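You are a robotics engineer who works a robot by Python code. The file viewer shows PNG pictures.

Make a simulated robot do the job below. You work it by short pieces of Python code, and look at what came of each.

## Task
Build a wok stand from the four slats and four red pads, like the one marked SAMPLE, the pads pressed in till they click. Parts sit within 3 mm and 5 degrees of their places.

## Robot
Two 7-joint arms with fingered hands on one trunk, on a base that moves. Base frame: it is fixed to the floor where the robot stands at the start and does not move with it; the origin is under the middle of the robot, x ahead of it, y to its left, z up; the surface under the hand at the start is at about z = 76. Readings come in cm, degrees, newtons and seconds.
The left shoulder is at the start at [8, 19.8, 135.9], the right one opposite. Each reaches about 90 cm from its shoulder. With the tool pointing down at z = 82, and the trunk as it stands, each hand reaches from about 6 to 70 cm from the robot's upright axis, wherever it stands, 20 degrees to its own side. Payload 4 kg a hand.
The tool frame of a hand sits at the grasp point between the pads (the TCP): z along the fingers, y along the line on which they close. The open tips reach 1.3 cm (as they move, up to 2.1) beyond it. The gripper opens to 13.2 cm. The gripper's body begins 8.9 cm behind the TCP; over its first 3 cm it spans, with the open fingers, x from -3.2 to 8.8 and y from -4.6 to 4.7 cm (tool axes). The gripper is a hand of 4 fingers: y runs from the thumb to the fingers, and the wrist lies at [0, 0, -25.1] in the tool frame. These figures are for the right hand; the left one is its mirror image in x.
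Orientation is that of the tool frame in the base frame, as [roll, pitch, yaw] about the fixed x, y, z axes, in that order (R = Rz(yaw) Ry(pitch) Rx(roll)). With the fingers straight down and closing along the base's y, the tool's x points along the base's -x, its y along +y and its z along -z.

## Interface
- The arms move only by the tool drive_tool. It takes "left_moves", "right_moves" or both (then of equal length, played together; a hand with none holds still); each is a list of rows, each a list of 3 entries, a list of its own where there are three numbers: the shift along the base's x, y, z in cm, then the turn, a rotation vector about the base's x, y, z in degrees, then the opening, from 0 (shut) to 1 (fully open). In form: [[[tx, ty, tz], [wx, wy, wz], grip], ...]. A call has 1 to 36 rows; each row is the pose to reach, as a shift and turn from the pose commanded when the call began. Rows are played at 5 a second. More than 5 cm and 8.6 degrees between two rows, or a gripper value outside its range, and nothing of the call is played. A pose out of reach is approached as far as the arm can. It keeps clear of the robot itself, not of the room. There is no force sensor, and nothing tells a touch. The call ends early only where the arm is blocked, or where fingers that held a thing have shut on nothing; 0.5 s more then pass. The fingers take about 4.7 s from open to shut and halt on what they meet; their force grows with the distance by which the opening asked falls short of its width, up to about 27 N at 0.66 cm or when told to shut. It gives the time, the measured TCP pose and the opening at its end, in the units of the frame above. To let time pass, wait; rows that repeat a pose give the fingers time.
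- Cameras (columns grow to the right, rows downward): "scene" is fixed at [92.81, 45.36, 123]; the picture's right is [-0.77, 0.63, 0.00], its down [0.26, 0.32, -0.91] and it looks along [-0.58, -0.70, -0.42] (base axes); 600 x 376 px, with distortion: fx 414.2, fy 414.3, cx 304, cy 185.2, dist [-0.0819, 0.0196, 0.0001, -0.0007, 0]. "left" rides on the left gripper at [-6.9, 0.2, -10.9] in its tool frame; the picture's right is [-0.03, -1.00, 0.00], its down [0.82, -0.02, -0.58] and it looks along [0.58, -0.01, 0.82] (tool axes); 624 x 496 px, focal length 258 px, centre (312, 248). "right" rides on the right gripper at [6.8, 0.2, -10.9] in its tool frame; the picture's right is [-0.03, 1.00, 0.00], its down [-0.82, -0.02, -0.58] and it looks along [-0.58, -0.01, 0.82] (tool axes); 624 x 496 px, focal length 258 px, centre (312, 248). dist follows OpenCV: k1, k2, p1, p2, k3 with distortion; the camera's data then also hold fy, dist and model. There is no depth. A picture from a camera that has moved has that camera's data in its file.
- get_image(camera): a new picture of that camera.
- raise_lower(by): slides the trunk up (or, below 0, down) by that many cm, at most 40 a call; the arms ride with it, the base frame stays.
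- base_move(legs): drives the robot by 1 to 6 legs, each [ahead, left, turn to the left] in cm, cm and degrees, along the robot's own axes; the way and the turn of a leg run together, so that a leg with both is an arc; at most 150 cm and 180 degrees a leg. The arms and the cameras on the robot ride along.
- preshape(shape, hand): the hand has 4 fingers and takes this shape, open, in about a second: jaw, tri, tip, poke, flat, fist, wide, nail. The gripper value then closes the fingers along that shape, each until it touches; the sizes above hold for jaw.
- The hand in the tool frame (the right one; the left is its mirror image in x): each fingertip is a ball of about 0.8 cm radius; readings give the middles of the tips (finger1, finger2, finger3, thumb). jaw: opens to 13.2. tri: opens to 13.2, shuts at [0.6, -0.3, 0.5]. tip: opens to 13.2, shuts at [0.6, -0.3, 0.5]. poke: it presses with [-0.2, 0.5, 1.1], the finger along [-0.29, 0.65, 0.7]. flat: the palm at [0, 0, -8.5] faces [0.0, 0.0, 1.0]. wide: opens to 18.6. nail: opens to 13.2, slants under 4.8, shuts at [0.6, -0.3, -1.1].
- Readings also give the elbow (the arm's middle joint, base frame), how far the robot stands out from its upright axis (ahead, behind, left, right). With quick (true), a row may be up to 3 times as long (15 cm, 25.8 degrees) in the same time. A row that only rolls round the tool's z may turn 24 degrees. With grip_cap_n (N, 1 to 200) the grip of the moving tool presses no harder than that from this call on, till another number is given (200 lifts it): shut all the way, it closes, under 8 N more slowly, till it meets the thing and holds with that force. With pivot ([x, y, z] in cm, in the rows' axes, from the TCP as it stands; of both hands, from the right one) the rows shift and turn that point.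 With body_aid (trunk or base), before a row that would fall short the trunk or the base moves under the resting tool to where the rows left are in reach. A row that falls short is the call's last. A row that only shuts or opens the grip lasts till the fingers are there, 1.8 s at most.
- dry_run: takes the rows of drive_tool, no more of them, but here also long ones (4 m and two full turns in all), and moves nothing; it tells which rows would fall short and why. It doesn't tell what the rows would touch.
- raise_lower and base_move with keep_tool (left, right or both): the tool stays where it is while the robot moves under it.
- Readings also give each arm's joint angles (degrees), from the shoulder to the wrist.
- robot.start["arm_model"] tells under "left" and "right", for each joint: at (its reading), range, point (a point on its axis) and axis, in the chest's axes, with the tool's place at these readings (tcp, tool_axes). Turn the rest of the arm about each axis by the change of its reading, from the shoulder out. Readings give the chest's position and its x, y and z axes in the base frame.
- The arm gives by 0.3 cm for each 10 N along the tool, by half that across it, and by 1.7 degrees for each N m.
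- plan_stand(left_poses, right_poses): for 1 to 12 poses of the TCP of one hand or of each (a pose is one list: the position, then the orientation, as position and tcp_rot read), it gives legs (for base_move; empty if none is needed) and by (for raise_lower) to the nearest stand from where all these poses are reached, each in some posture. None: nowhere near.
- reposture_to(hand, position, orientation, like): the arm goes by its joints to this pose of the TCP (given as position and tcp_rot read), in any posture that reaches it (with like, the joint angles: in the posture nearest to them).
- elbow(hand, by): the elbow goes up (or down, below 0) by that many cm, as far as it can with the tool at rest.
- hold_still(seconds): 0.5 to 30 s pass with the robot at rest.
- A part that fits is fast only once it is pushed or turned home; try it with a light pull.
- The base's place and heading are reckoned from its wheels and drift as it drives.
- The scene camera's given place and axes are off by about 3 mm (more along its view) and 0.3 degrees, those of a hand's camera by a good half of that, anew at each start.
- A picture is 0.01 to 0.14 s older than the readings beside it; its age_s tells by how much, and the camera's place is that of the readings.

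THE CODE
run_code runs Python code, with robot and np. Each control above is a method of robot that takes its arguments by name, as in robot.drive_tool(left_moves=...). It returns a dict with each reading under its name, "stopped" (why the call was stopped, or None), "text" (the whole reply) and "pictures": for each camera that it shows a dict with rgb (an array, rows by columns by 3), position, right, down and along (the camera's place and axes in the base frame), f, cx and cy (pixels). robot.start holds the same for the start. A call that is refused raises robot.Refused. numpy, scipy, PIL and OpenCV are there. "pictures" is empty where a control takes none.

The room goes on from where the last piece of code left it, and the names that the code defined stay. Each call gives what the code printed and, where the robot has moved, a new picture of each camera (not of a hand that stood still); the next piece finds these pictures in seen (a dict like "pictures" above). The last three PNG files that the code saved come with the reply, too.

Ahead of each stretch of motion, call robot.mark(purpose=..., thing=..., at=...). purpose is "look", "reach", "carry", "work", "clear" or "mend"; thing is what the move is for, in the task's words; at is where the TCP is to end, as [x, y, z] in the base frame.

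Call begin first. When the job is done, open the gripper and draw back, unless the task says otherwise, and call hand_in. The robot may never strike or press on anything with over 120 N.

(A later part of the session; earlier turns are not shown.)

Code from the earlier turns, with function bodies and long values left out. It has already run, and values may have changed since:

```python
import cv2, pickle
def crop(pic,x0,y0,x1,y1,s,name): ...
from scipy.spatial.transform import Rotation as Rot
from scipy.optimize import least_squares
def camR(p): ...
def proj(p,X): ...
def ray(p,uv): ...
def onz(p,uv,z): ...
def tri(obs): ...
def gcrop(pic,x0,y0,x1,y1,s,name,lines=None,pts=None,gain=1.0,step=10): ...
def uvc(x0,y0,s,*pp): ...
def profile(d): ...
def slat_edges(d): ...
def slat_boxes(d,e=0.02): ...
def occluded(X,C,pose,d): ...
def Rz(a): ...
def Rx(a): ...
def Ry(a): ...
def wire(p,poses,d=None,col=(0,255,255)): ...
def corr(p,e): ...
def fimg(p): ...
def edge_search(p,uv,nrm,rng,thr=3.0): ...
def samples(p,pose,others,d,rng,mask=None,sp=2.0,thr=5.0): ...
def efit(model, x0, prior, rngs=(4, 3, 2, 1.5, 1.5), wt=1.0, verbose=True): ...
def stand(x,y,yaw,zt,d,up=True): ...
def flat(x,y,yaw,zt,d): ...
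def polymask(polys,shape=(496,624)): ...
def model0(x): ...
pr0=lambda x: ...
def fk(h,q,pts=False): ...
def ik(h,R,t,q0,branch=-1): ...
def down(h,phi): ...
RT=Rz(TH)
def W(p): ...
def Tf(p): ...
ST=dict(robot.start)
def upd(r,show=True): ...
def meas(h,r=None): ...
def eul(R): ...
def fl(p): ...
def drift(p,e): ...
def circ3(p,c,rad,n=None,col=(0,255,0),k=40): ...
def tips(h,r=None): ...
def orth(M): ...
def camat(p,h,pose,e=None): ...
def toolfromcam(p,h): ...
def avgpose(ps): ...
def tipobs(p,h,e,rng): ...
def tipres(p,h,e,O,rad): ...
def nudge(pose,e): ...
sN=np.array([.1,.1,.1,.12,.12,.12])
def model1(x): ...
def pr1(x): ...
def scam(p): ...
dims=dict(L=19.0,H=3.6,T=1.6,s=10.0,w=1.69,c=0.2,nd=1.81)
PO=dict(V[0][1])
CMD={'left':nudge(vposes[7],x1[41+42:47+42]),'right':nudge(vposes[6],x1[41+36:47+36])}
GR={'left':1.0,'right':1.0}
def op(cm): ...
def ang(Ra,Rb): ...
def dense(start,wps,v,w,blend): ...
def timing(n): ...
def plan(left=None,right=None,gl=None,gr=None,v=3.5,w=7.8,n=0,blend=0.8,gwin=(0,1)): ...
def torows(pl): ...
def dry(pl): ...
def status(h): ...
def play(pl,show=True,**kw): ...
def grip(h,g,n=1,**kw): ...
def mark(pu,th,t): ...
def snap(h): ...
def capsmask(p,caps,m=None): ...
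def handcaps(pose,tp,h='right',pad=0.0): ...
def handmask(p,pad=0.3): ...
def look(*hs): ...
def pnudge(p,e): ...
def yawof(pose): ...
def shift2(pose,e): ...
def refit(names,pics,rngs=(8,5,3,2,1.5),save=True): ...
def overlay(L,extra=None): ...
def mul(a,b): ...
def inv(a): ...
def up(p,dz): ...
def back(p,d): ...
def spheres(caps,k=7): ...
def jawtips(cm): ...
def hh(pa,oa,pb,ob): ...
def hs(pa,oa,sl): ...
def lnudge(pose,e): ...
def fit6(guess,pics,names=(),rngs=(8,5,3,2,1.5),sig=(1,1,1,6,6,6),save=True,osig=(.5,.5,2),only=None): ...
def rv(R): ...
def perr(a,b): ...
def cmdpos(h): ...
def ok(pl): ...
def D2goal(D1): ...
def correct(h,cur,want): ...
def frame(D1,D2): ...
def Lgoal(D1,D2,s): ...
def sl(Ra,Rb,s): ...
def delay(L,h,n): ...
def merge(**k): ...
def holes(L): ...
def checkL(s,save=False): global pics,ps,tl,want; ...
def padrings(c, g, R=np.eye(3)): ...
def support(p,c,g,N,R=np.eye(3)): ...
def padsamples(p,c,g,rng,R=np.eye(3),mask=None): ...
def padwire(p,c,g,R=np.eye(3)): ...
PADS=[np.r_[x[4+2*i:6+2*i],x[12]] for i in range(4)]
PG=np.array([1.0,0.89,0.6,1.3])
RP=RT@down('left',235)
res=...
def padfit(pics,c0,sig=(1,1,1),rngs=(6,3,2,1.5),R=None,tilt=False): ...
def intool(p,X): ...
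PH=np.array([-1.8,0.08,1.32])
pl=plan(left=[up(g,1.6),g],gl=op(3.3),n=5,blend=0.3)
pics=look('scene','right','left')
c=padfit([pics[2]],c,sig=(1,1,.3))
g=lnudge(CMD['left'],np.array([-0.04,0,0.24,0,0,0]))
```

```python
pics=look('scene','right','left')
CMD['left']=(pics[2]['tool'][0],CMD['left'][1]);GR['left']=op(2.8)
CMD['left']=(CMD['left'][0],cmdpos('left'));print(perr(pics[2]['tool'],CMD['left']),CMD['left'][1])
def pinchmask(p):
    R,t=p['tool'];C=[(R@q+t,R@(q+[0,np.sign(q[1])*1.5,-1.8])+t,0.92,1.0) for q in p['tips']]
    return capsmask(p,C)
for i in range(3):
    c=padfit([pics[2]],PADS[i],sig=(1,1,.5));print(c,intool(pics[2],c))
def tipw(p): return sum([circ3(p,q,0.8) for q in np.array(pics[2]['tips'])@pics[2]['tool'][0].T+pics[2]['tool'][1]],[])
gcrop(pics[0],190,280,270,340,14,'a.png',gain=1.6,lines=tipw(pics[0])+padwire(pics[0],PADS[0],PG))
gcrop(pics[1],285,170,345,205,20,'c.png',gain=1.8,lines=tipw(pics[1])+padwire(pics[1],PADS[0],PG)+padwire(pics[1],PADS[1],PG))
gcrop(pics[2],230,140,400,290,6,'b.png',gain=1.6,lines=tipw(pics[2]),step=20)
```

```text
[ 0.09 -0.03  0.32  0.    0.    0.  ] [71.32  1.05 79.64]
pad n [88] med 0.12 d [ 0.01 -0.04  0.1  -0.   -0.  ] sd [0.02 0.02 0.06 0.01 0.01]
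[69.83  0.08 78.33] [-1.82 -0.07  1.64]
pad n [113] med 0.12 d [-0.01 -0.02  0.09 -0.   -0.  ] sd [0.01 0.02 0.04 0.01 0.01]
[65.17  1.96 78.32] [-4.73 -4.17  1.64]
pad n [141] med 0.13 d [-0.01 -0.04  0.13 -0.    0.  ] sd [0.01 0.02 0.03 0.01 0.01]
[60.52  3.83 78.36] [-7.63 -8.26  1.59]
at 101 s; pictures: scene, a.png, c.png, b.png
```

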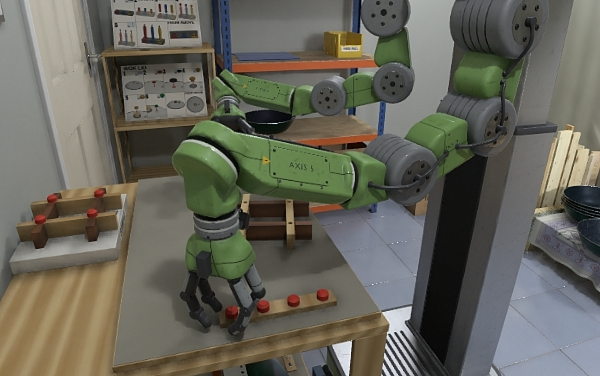

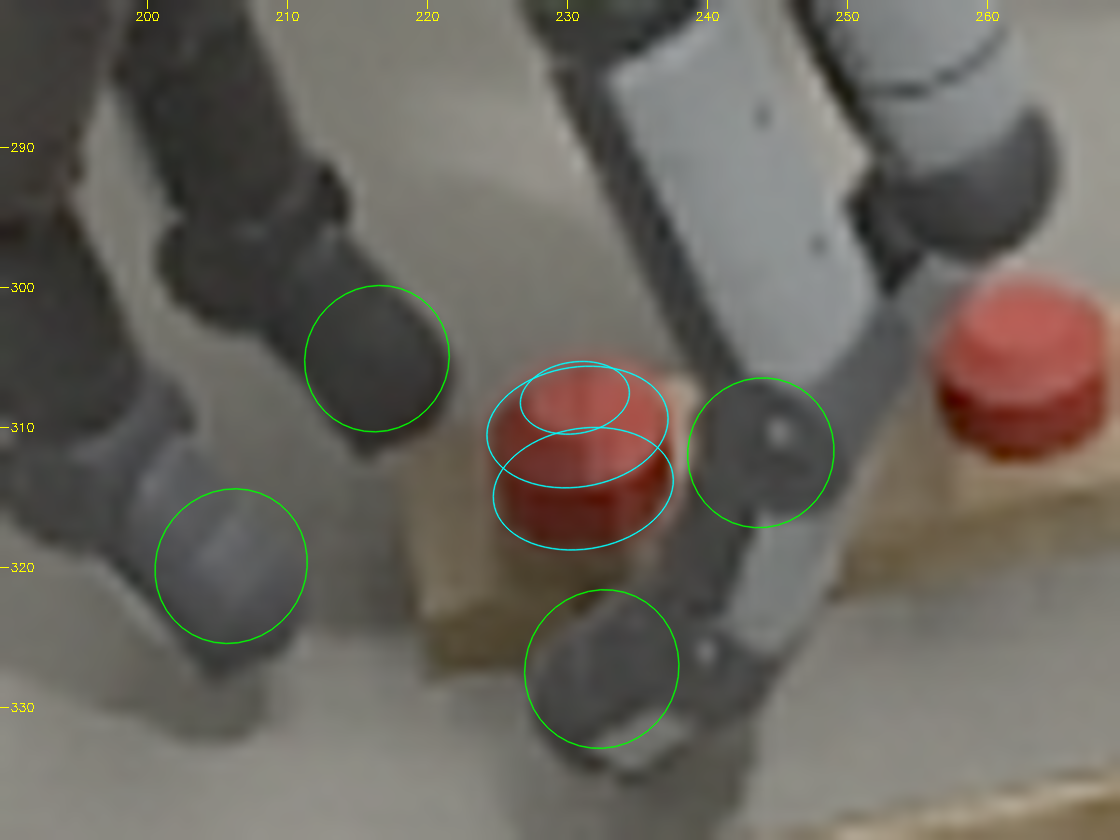

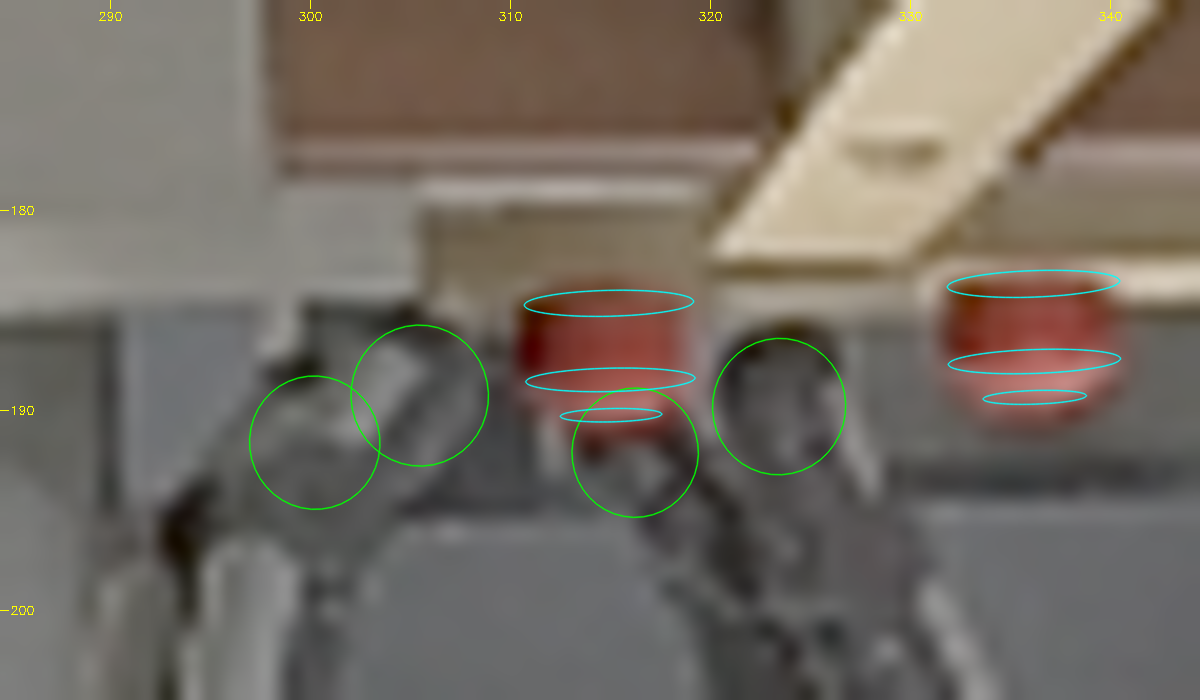

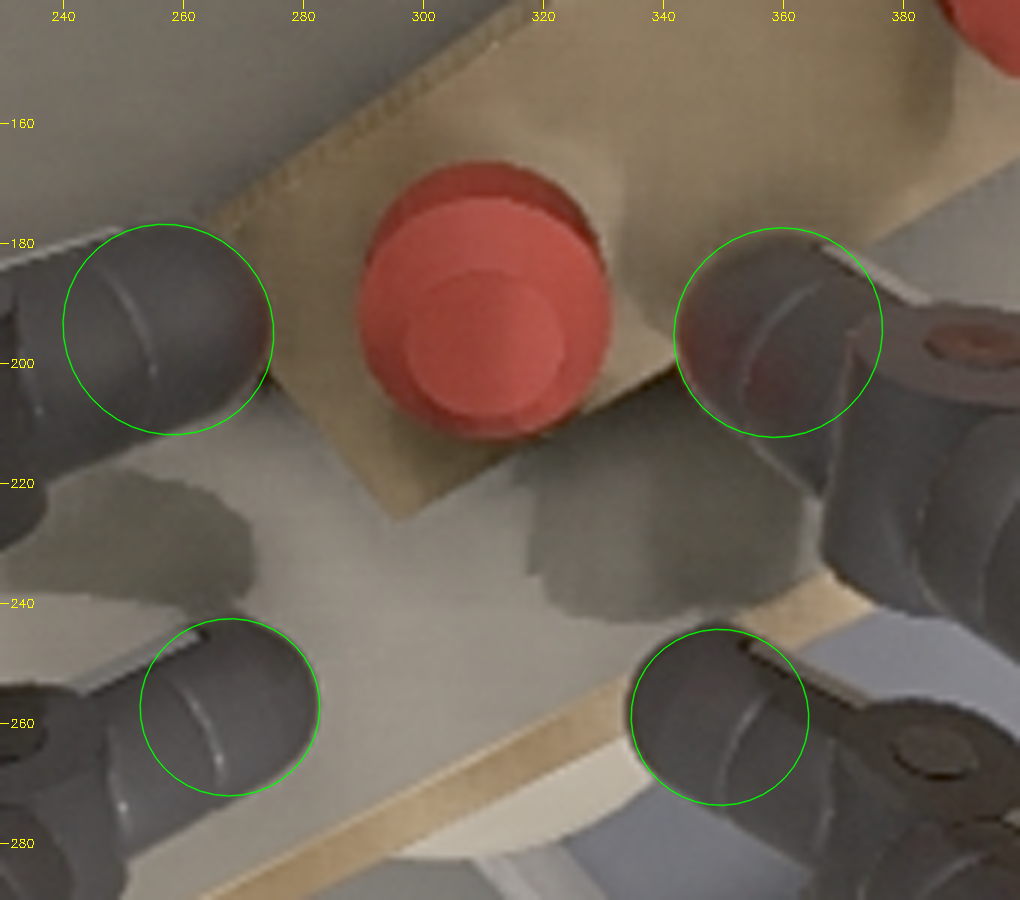

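```python
c=np.array([69.83,0.09,78.29])
PH=np.array([-1.82,0.05,1.34])
def padpose(c,phi,dz=0):
    R=RT@down('left',phi);return R,c-R@PH+[0,0,dz]
PHI=180.5
rows=[padpose(c,235,0.8)+(op(3.3),)]+[padpose(c,a,z)+(op(3.3),) for a,z in((230,.9),(222,.9),(214,.9),(206,.9),(198,.9),(190,.8),(183.5,.6),(PHI,.25),(PHI,0.03))]
pl={'left':rows}
if ok(pl):
    mark('mend','red pad',rows[-1][1]);play(pl)
    pics=look('scene','right','left')
    c2=padfit([pics[2]],c,sig=(1,1,.3));print(c2,intool(pics[2],c2),perr(pics[2]['tool'],CMD['left']))
    c3=padfit([pics[2]],PADS[1],sig=(1,1,.3));print(c3,intool(pics[2],c3))
    gcrop(pics[2],230,140,400,290,6,'b.png',gain=1.4,lines=padwire(pics[2],c2,PG),step=20)
```

```text
left t 103.0 pos [71.6  -0.58 79.73] err [ 0.06 -0.03  0.07] rot err [ 0.11 -0.26 -0.1 ] open 3.32 
   tips [[-1.8, 2.49, 0.49], [1.85, 2.47, 0.56], [1.76, -2.4, 0.56], [-1.91, -2.41, 0.48]] q [8.5, 9.9, 42.9, 58.0, 56.2, -143.0, -41.5]
pad n [93] med 0.13 d [ 0.02 -0.04  0.04  0.   -0.  ] sd [0.02 0.01 0.06 0.01 0.01]
[69.85  0.05 78.33] [-1.87  0.18  1.37] [ 0.1   0.06  0.05  0.1  -0.24 -0.08]
pad n [135] med 0.12 d [ 0.01 -0.05  0.08 -0.   -0.  ] sd [0.   0.   0.03 0.01 0.01]
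[65.19  1.94 78.31] [-6.89  0.18  1.37]
at 103 s; pictures: scene, left, b.png
```

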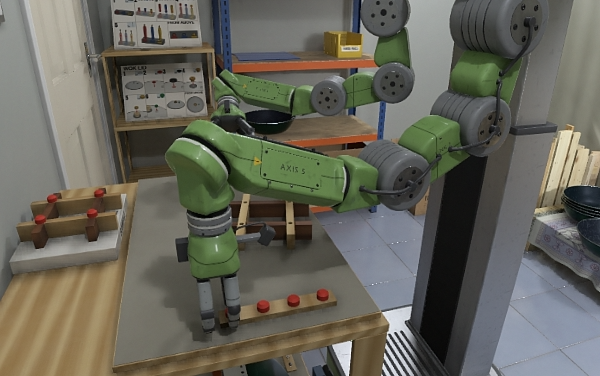

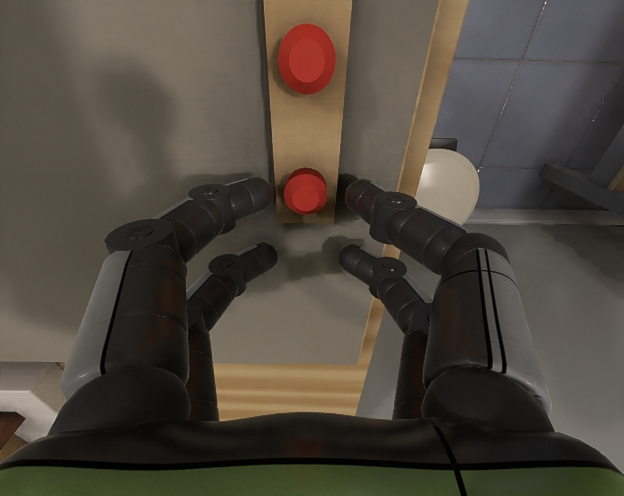

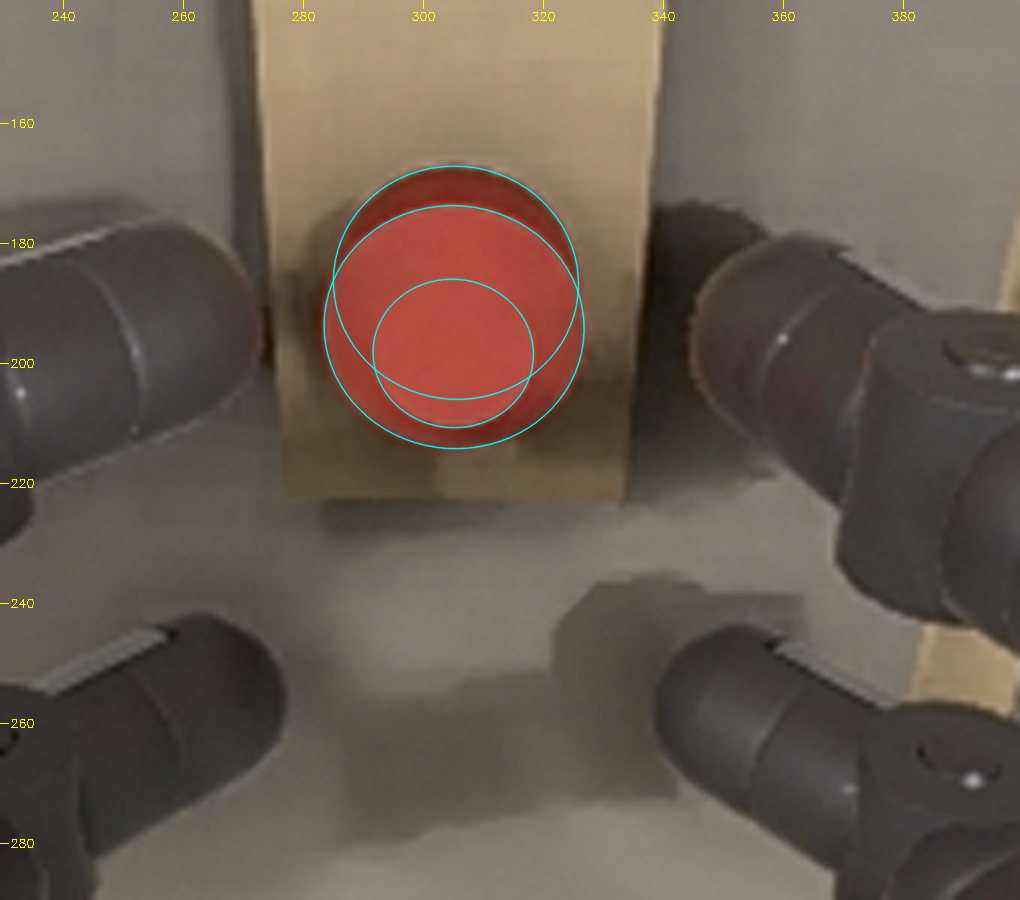

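```python
g=lnudge(CMD['left'],np.array([-0.03,0.1,0.04,0,0,0]))
mark('reach','red pad',g[1])
play({'left':[g+(op(a),) for a in(2.8,2.3,1.9,1.55,1.55)]},grip_cap_n=12)
pics=look('scene','right','left');pics[2]['pmask']=pinchmask(pics[2])
c2=padfit([pics[2]],c2,sig=(1,1,.3));print(c2,intool(pics[2],c2),perr(pics[2]['tool'],CMD['left']))
c3=padfit([pics[2]],PADS[1],sig=(1,1,.3));print(c3,intool(pics[2],c3))
gcrop(pics[2],230,140,400,290,6,'b.png',gain=1.4,lines=padwire(pics[2],c2,PG),step=20)
```

```text
left t 105.1 pos [71.47 -0.76 79.65] err [-0.   -0.13  0.03] rot err [-0.04 -0.09  0.1 ] open 1.67 
   tips [[-1.79, 1.59, 0.47], [1.82, 0.65, 0.19], [1.83, -0.71, 0.12], [-1.92, -1.56, 0.46]] q [8.3, 9.7, 43.0, 58.0, 56.3, -143.0, -41.2]
pad n [46] med 0.2 d [ 0.15 -0.19 -0.8  -0.   -0.  ] sd [0.04 0.02 0.11 0.01 0.01]
[70.   -0.14 77.53] [-1.63  0.01  2.12] [ 0.03 -0.11  0.03 -0.05 -0.12  0.09]
pad n [135] med 0.12 d [-0.02 -0.1   0.05  0.   -0.  ] sd [0.   0.   0.03 0.01 0.01]
[65.16  1.89 78.28] [-6.87 -0.07  1.36]
at 105 s; pictures: scene, left, b.png
```

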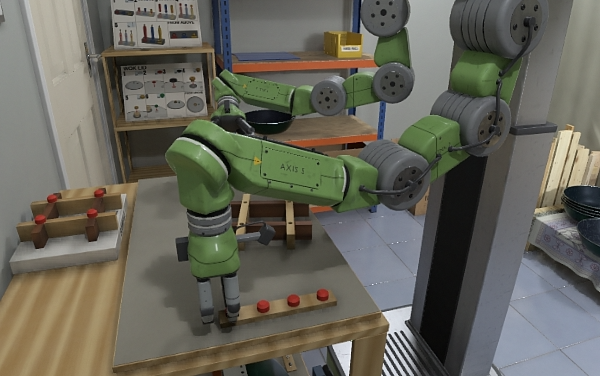

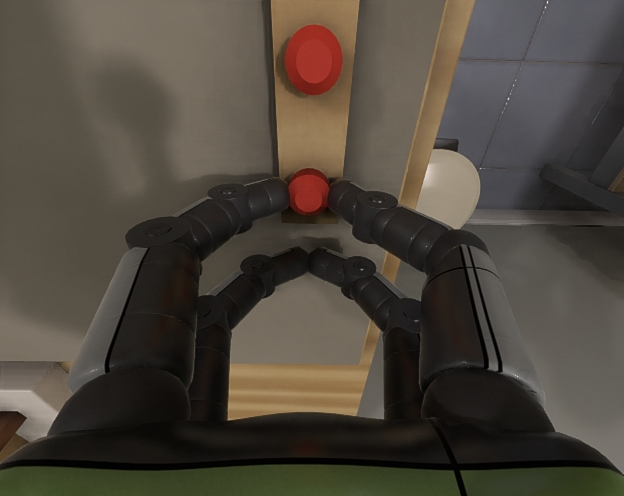

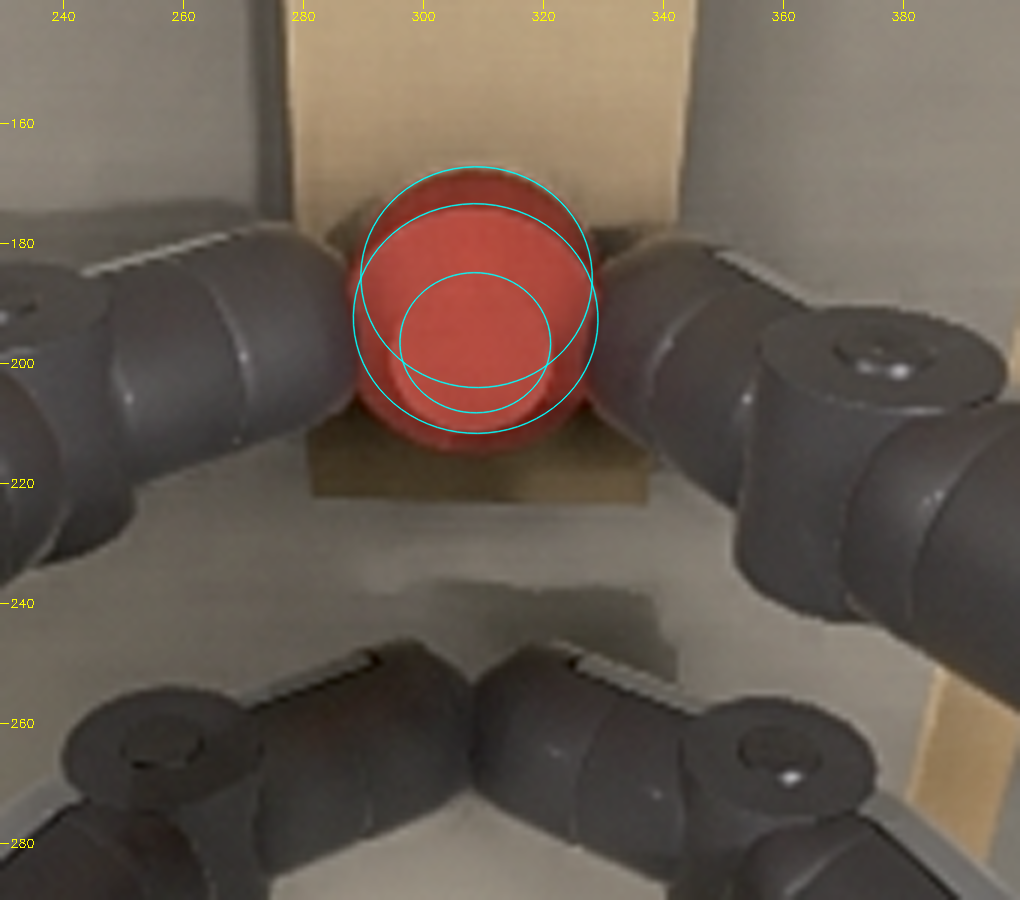

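```python
def inhand(p,ph,Rp=None,sz=0.04,rngs=(2.5,1.5,1.2)):
    p['pmask']=pinchmask(p);R,t=p['tool']
    return intool(p,padfit([p],R@ph+t,sig=(1,1,sz),rngs=rngs))
ph=inhand(pics[2],np.array([-1.83,0.0,1.36]));print(ph)
HOLE=[('L2',0),('L1',0),('L2',1),('L1',1)]
def hole(i): return holes(PO[HOLE[i][0]])[HOLE[i][1]]
Rpl=Rz(211.2-PHI)@CMD['left'][0]
goal=(Rpl,hole(0)-Rpl@ph)
c0=CMD['left']
pre=[up(c0,z)+(GR['left'],) for z in(0.4,1.1,2.0)]
CMD['left']=pre[-1][:2]
rest=plan(left=[up(c0,6.5),up(goal,4.5),up(goal,2.0)],v=3.0,blend=0.6)['left'];CMD['left']=c0
pl={'left':pre+rest}
if ok(pl):
    mark('carry','red pad',goal[1]);play(pl)
    pics=look('scene','right','left')
    ph2=inhand(pics[2],ph);print(ph2)
    c=pics[2]['tool'][0]@ph2+pics[2]['tool'][1]
    gcrop(pics[2],230,110,400,290,6,'b.png',gain=1.4,lines=padwire(pics[2],c,PG),step=20)
    gcrop(pics[1],305,145,385,215,14,'c.png',gain=1.6)
    gcrop(pics[0],215,170,285,220,14,'a.png',gain=1.4)
```

```text
pad n [56] med 0.08 d [-0.03 -0.    0.01  0.    0.  ] sd [0.02 0.01 0.04 0.01 0.01]
[-1.85  0.01  1.35]
left t 110.1 pos [ 51.76 -27.52  84.07] err [ 0.09  0.01 -0.08] rot err [ 0.13 -0.18 -0.1 ] open 1.62 
   tips [[-1.79, 1.59, 0.47], [1.85, 0.94, 0.37], [1.77, -1.13, 0.39], [-1.88, -1.66, 0.53]] q [-32.4, -0.8, 76.6, 30.3, 49.8, -134.5, 23.8]
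pad n [59] med 0.16 d [-0.05  0.05 -0.02  0.   -0.  ] sd [0.02 0.01 0.04 0.01 0.01]
[-1.89 -0.04  1.36]
at 110 s; pictures: scene, left, b.png, c.png, a.png
```

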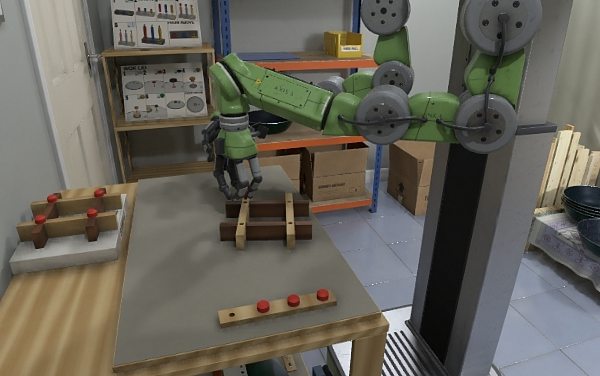

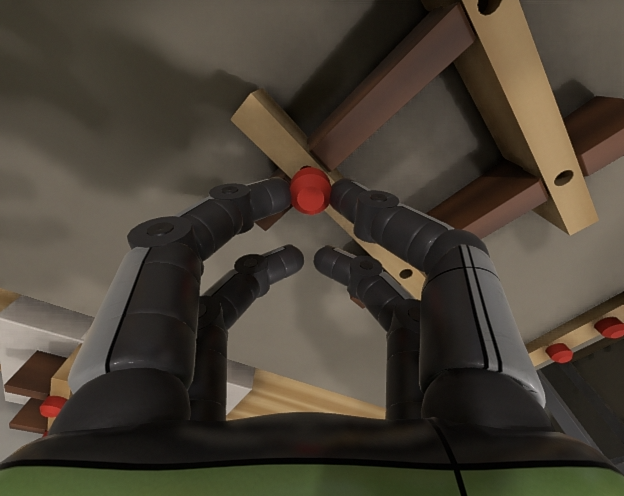

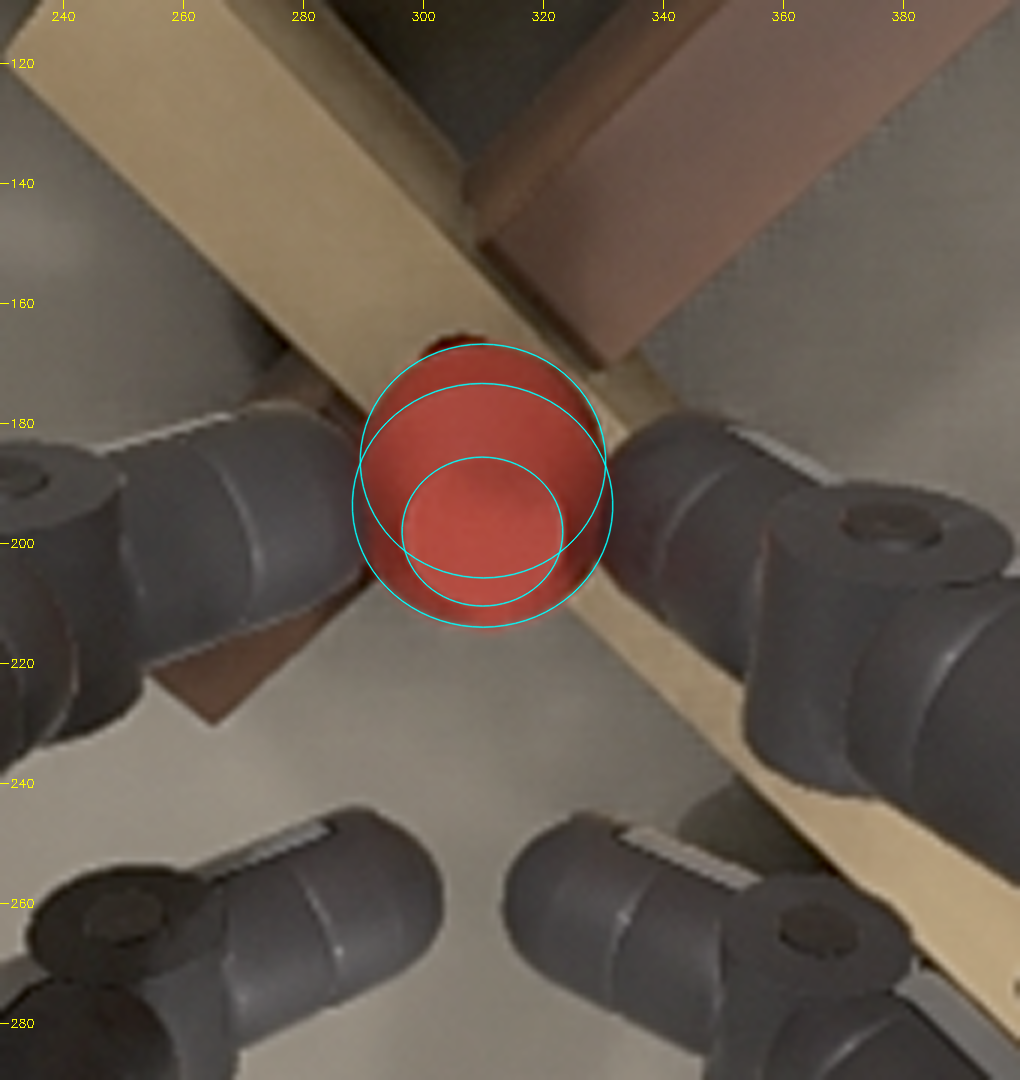

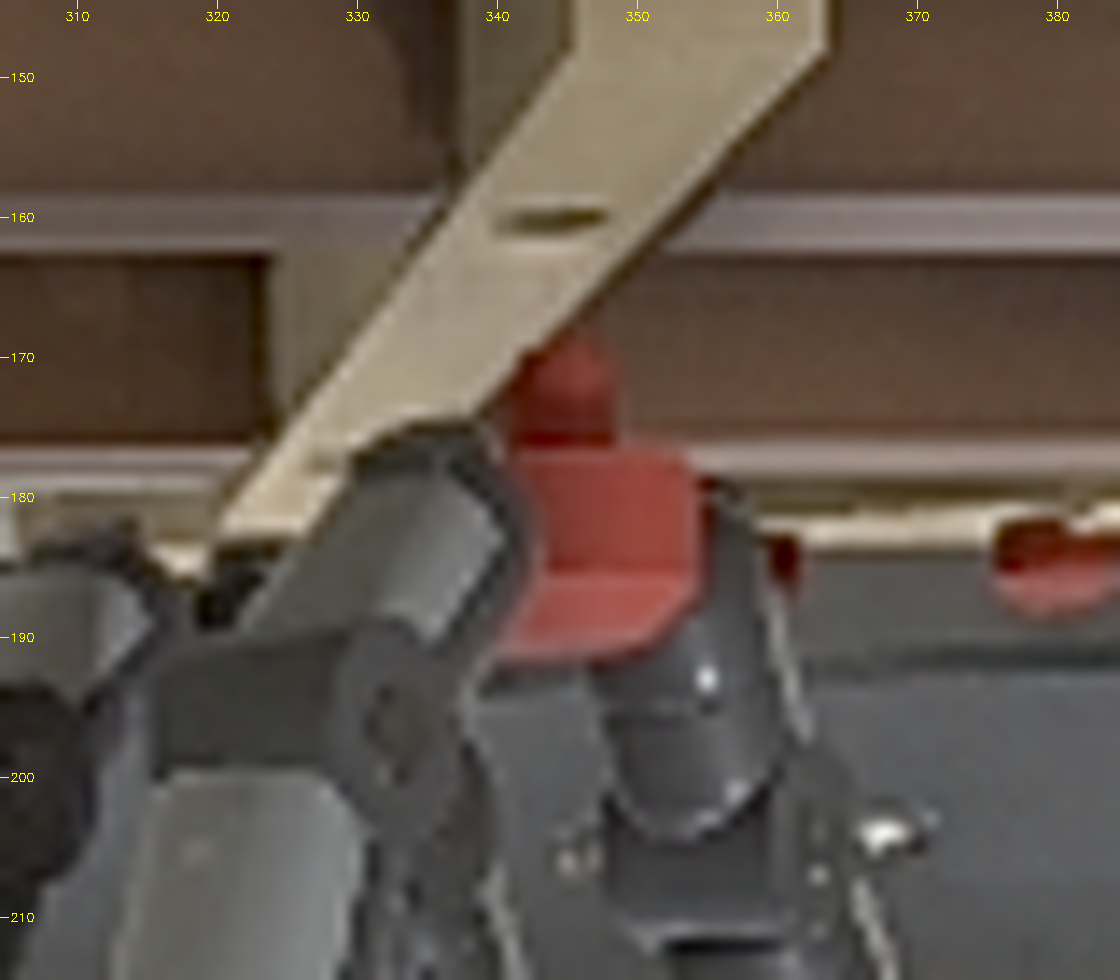

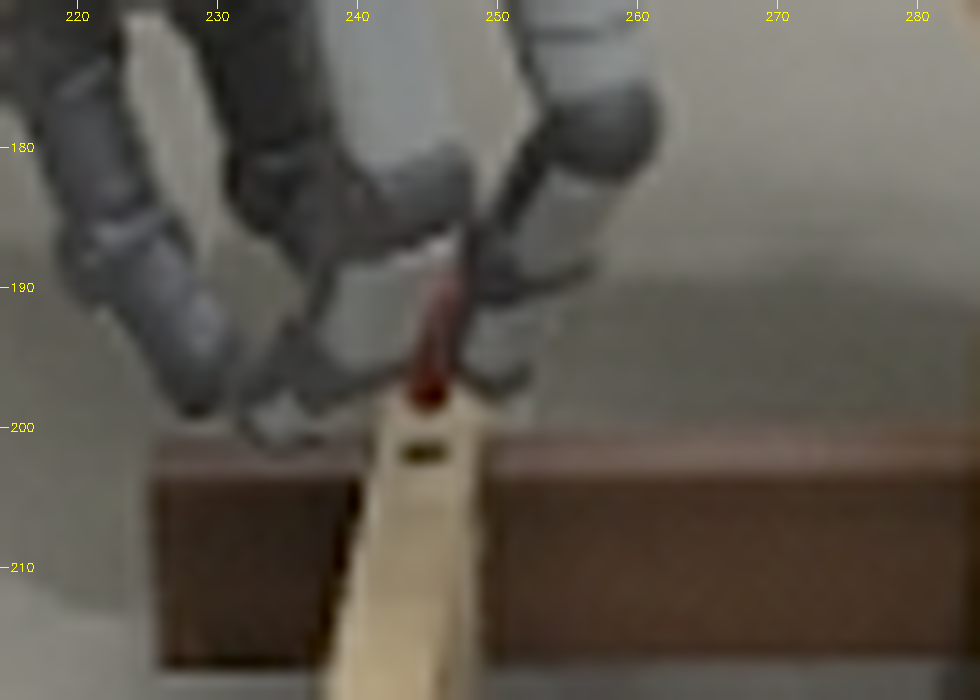

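```python
def framefit(pics,pads=()):
    names=['D1','D2','L1','L2'];c=np.mean([PO[k][1] for k in names],0)
    M=[capsmask(p,[(q+[0,0,.5],q+[0,0,.6],1.35,1.35) for q in pads],p['mask']) for p in pics]
    def model(x):
        poses={}
        for i,k in enumerate(names):
            q=shift2(PO[k],x[3+3*i:6+3*i]);poses[k]=(Rz(x[2])@q[0],Rz(x[2])@(q[1]-c)+c+[x[0],x[1],0])
        return dims,[(pnudge(p,x[15+6*j:21+6*j]),poses,names,M[j]) for j,p in enumerate(pics)]
    pr=lambda x:np.r_[x[:3]/[1,1,3],x[3:15]/np.tile([.05,.05,.3],4),x[15:]/np.tile(sN,len(pics))]
    x,sd=efit(model,np.zeros(15+6*len(pics)),pr,(5,3,1.5),verbose=False)
    print('frame shift',x[:3],'cam',x[15:].reshape(-1,6))
    d,V=model(x);out=[]
    for j,p in enumerate(pics):
        q=V[j][0]
        if 'h' in p: q['tool']=nudge(p['tool'],x[15+6*j:21+6*j])
        out.append(q)
    return V[0][1],out
DONE=[]
def zoom(p,X,hw,name,lines=None,s=None):
    u,v=proj(p,X)[0].astype(int);h,w=p['rgb'].shape[:2]
    gcrop(p,max(u-hw,0),max(v-int(hw*.8),0),min(u+hw,w),min(v+int(hw*.8),h),s or max(2,480//hw),name,lines=lines,gain=1.5,step=10 if hw<50 else 20)
def padcheck(i,ph,sz=0.04):
    global pics,cp
    pics=look('scene','right','left')
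    ph=inhand(pics[2],ph,sz=sz)
    f,pics=framefit(pics,[pics[2]['tool'][0]@ph+pics[2]['tool'][1]]+[hole(k) for k in DONE]);PO.update(f)
    cp=pics[2]['tool'][0]@ph+pics[2]['tool'][1]
    print('in hand',ph,'pad-hole',cp-hole(i),'tool err',perr(pics[2]['tool'],CMD['left']))
    for p,hw,n in zip(pics,(24,30,70),'abc'):
        zoom(p,(cp+hole(i))/2,hw,n+'.png',padwire(p,cp,PG)+circ3(p,hole(i),.44,[0,0,1]))
    return ph
ph=padcheck(0,ph2)
```

```text
pad n [61] med 0.14 d [ 0.01  0.   -0.01  0.   -0.  ] sd [0.02 0.01 0.03 0.01 0.01]
frame shift [ 0.01 -0.02 -0.08] cam [[-0.02  0.01  0.01  0.01 -0.    0.  ]
 [ 0.01 -0.03 -0.1   0.05  0.01  0.07]
 [-0.03  0.05 -0.09  0.04 -0.07 -0.05]]
in hand [-1.89 -0.05  1.38] pad-hole [0.02 0.21 1.8 ] tool err [ 0.06  0.12 -0.16  0.16 -0.21 -0.13]
at 110 s; pictures: a.png, b.png, c.png
```

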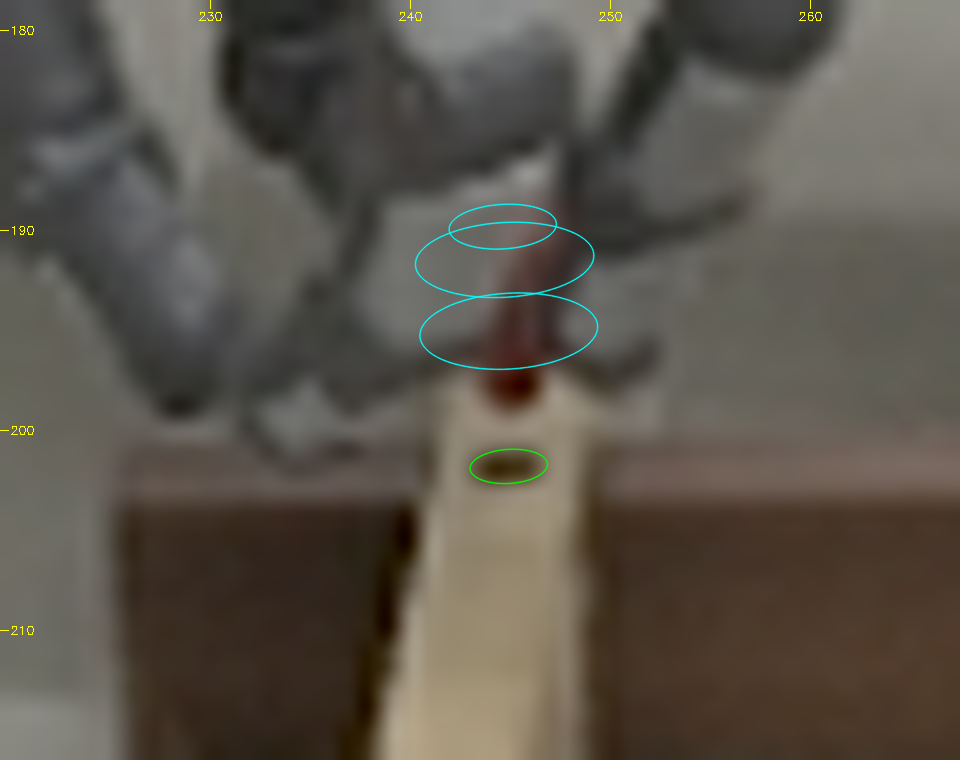

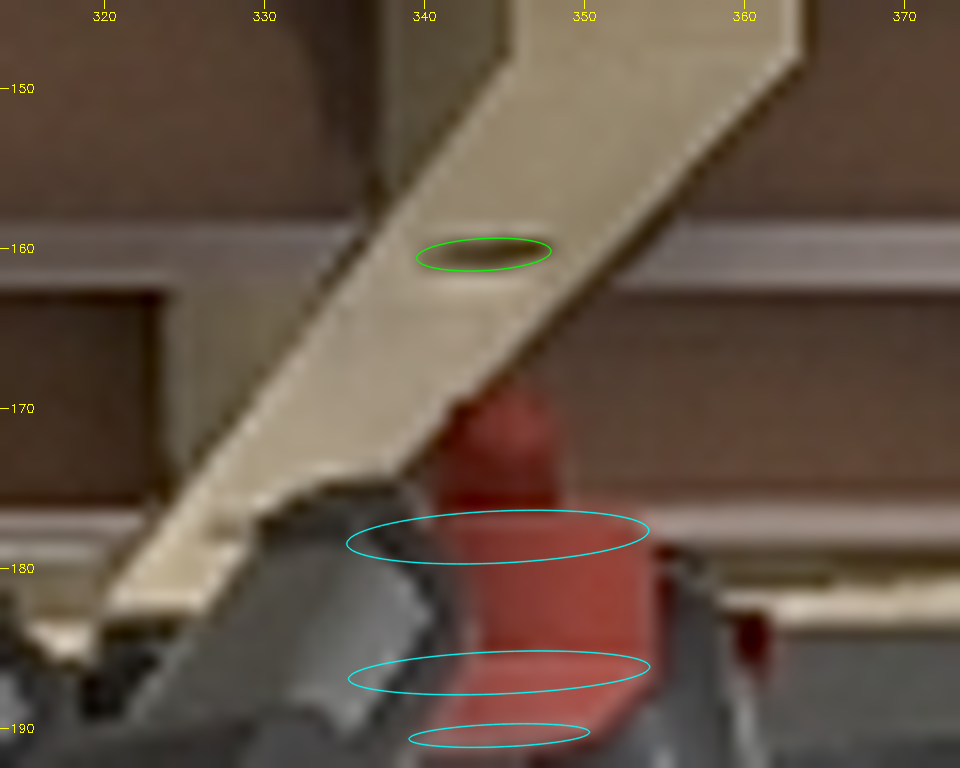

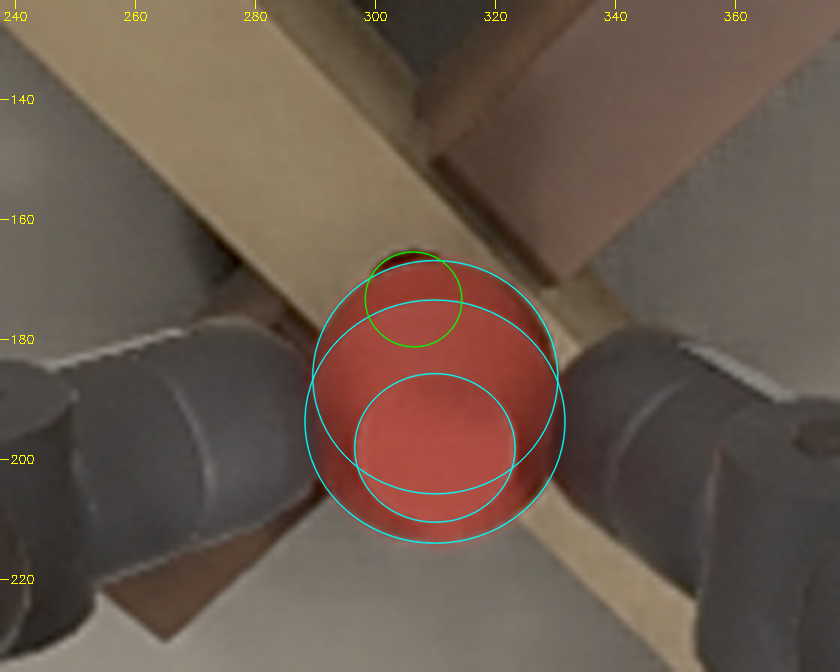

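```python
goal=(CMD['left'][0],CMD['left'][1]+hole(0)-cp)
mark('work','red pad',goal[1])
play({'left':[up(goal,z)+(GR['left'],) for z in(1.5,1.15,0.85,0.55,0.25,0.0)]})
ph=padcheck(0,ph,sz=0.15)
```

```text
left t 111.8 pos [ 51.65 -27.7   82.37] err [-0.    0.04  0.02] rot err [ 0.13 -0.18 -0.2 ] open 1.54 
   tips [[-1.79, 1.59, 0.47], [1.75, 0.88, 0.25], [1.77, -0.91, 0.33], [-1.9, -1.64, 0.48]] q [-32.6, -0.5, 73.8, 31.1, 47.9, -131.6, 22.1]
pad n [59] med 0.18 d [ 0.   -0.02  0.03  0.    0.  ] sd [0.03 0.01 0.07 0.01 0.01]
frame shift [-0.01 -0.01 -0.05] cam [[-0.03  0.    0.01  0.01  0.   -0.  ]
 [ 0.02 -0.02 -0.09  0.04  0.06  0.07]
 [-0.03  0.04 -0.06  0.04 -0.09 -0.03]]
in hand [-1.88 -0.03  1.35] pad-hole [-0.02 -0.03  0.21] tool err [ 0.04  0.09  0.02  0.15 -0.22 -0.15]
at 112 s; pictures: scene, left, a.png, b.png, c.png
```

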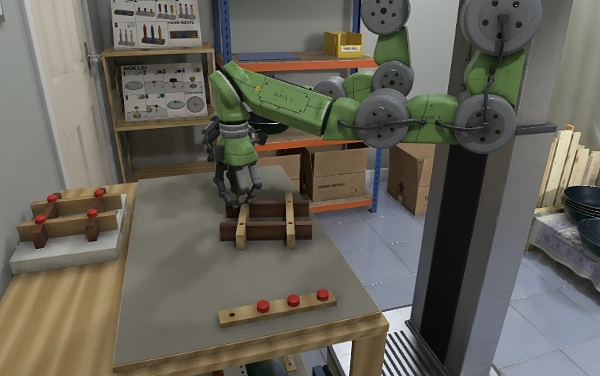

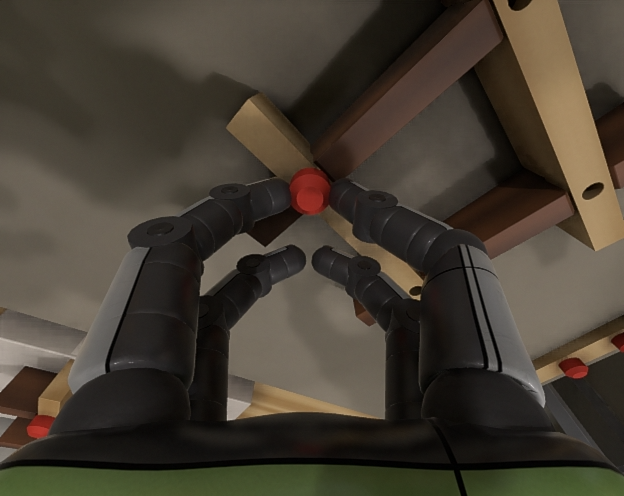

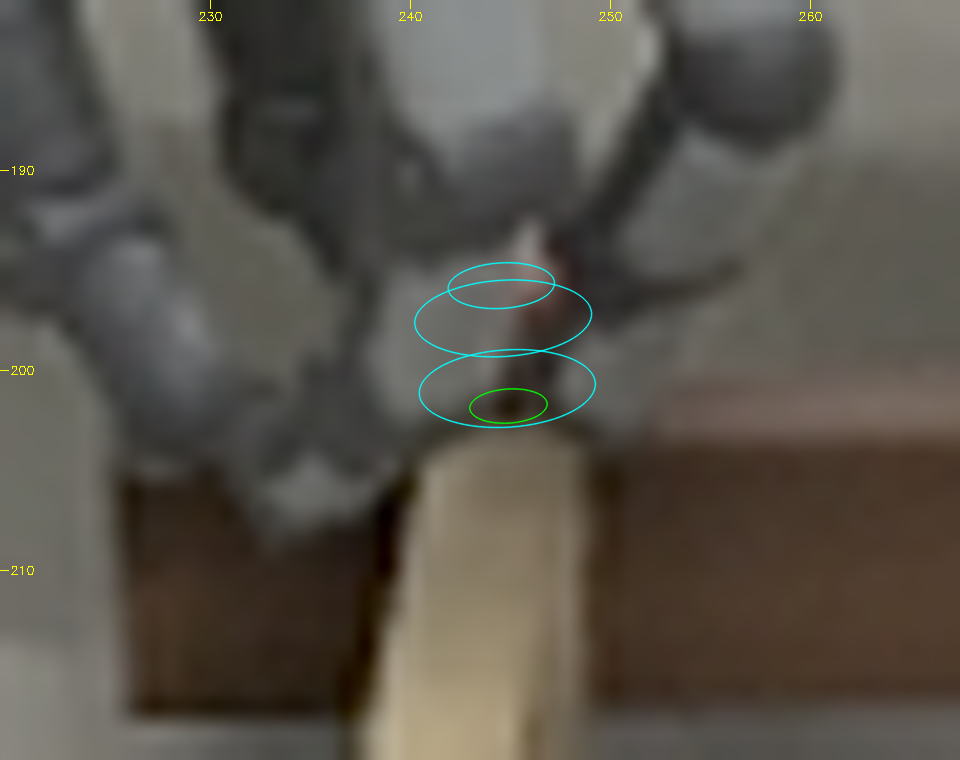

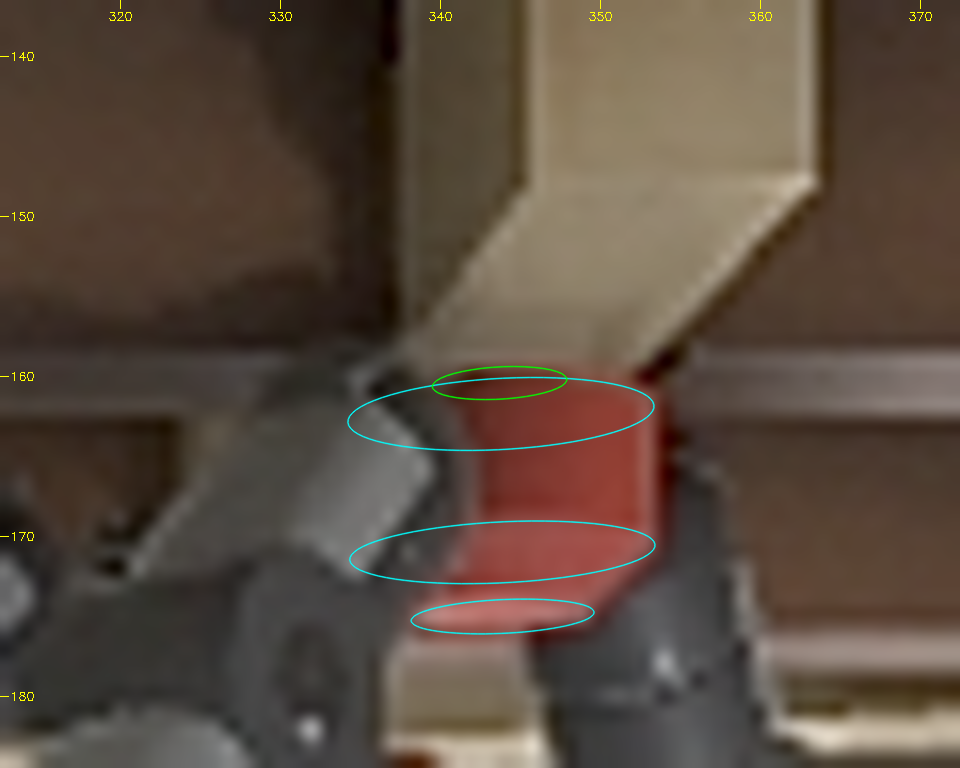

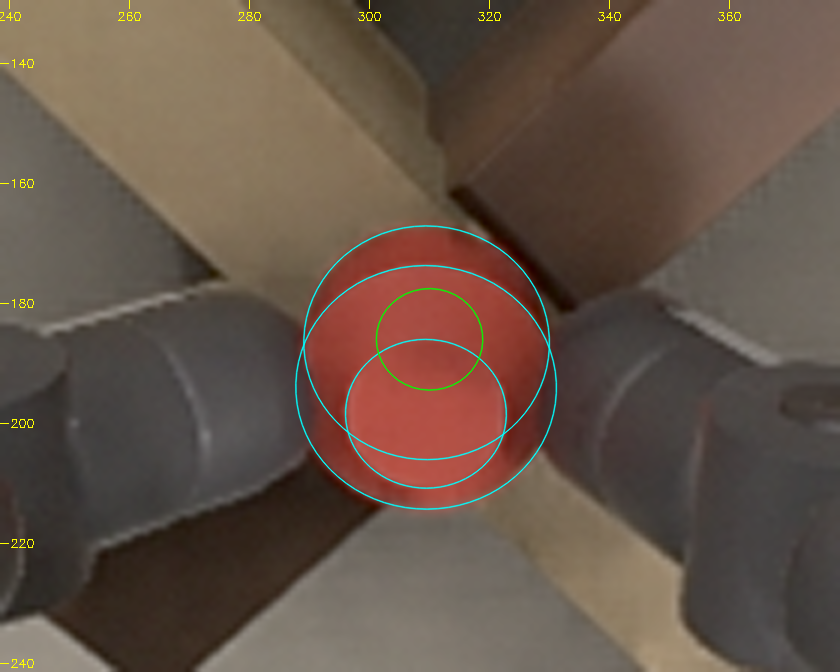

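```python
play({'left':[up(goal,z)+(GR['left'],) for z in(-0.2,-0.4,-0.55)]})
ph=padcheck(0,ph,sz=0.15)
```

```text
left t 112.9 pos [ 51.72 -27.94  82.29] err [ 0.07 -0.2   0.49] rot err [-0.31  0.05 -0.2 ] open 1.72 
   tips [[-1.73, 1.36, 0.44], [1.8, 1.36, 0.5], [1.82, -1.41, 0.45], [-1.92, -1.81, 0.6]] q [-32.5, -0.4, 73.4, 31.3, 47.7, -130.9, 21.6]
pad n [60] med 0.1 d [-0.    0.14  0.03  0.    0.  ] sd [0.03 0.01 0.06 0.01 0.01]
frame shift [-0.   -0.02 -0.01] cam [[-0.03 -0.    0.01  0.    0.   -0.  ]
 [-0.   -0.07 -0.08  0.03  0.06  0.07]
 [-0.01  0.1  -0.04 -0.01 -0.1  -0.03]]
in hand [-1.87 -0.17  1.31] pad-hole [-0.01 -0.02  0.13] tool err [ 0.05 -0.06  0.45 -0.25 -0.11 -0.16]
at 113 s; pictures: scene, a.png, b.png, c.png
```

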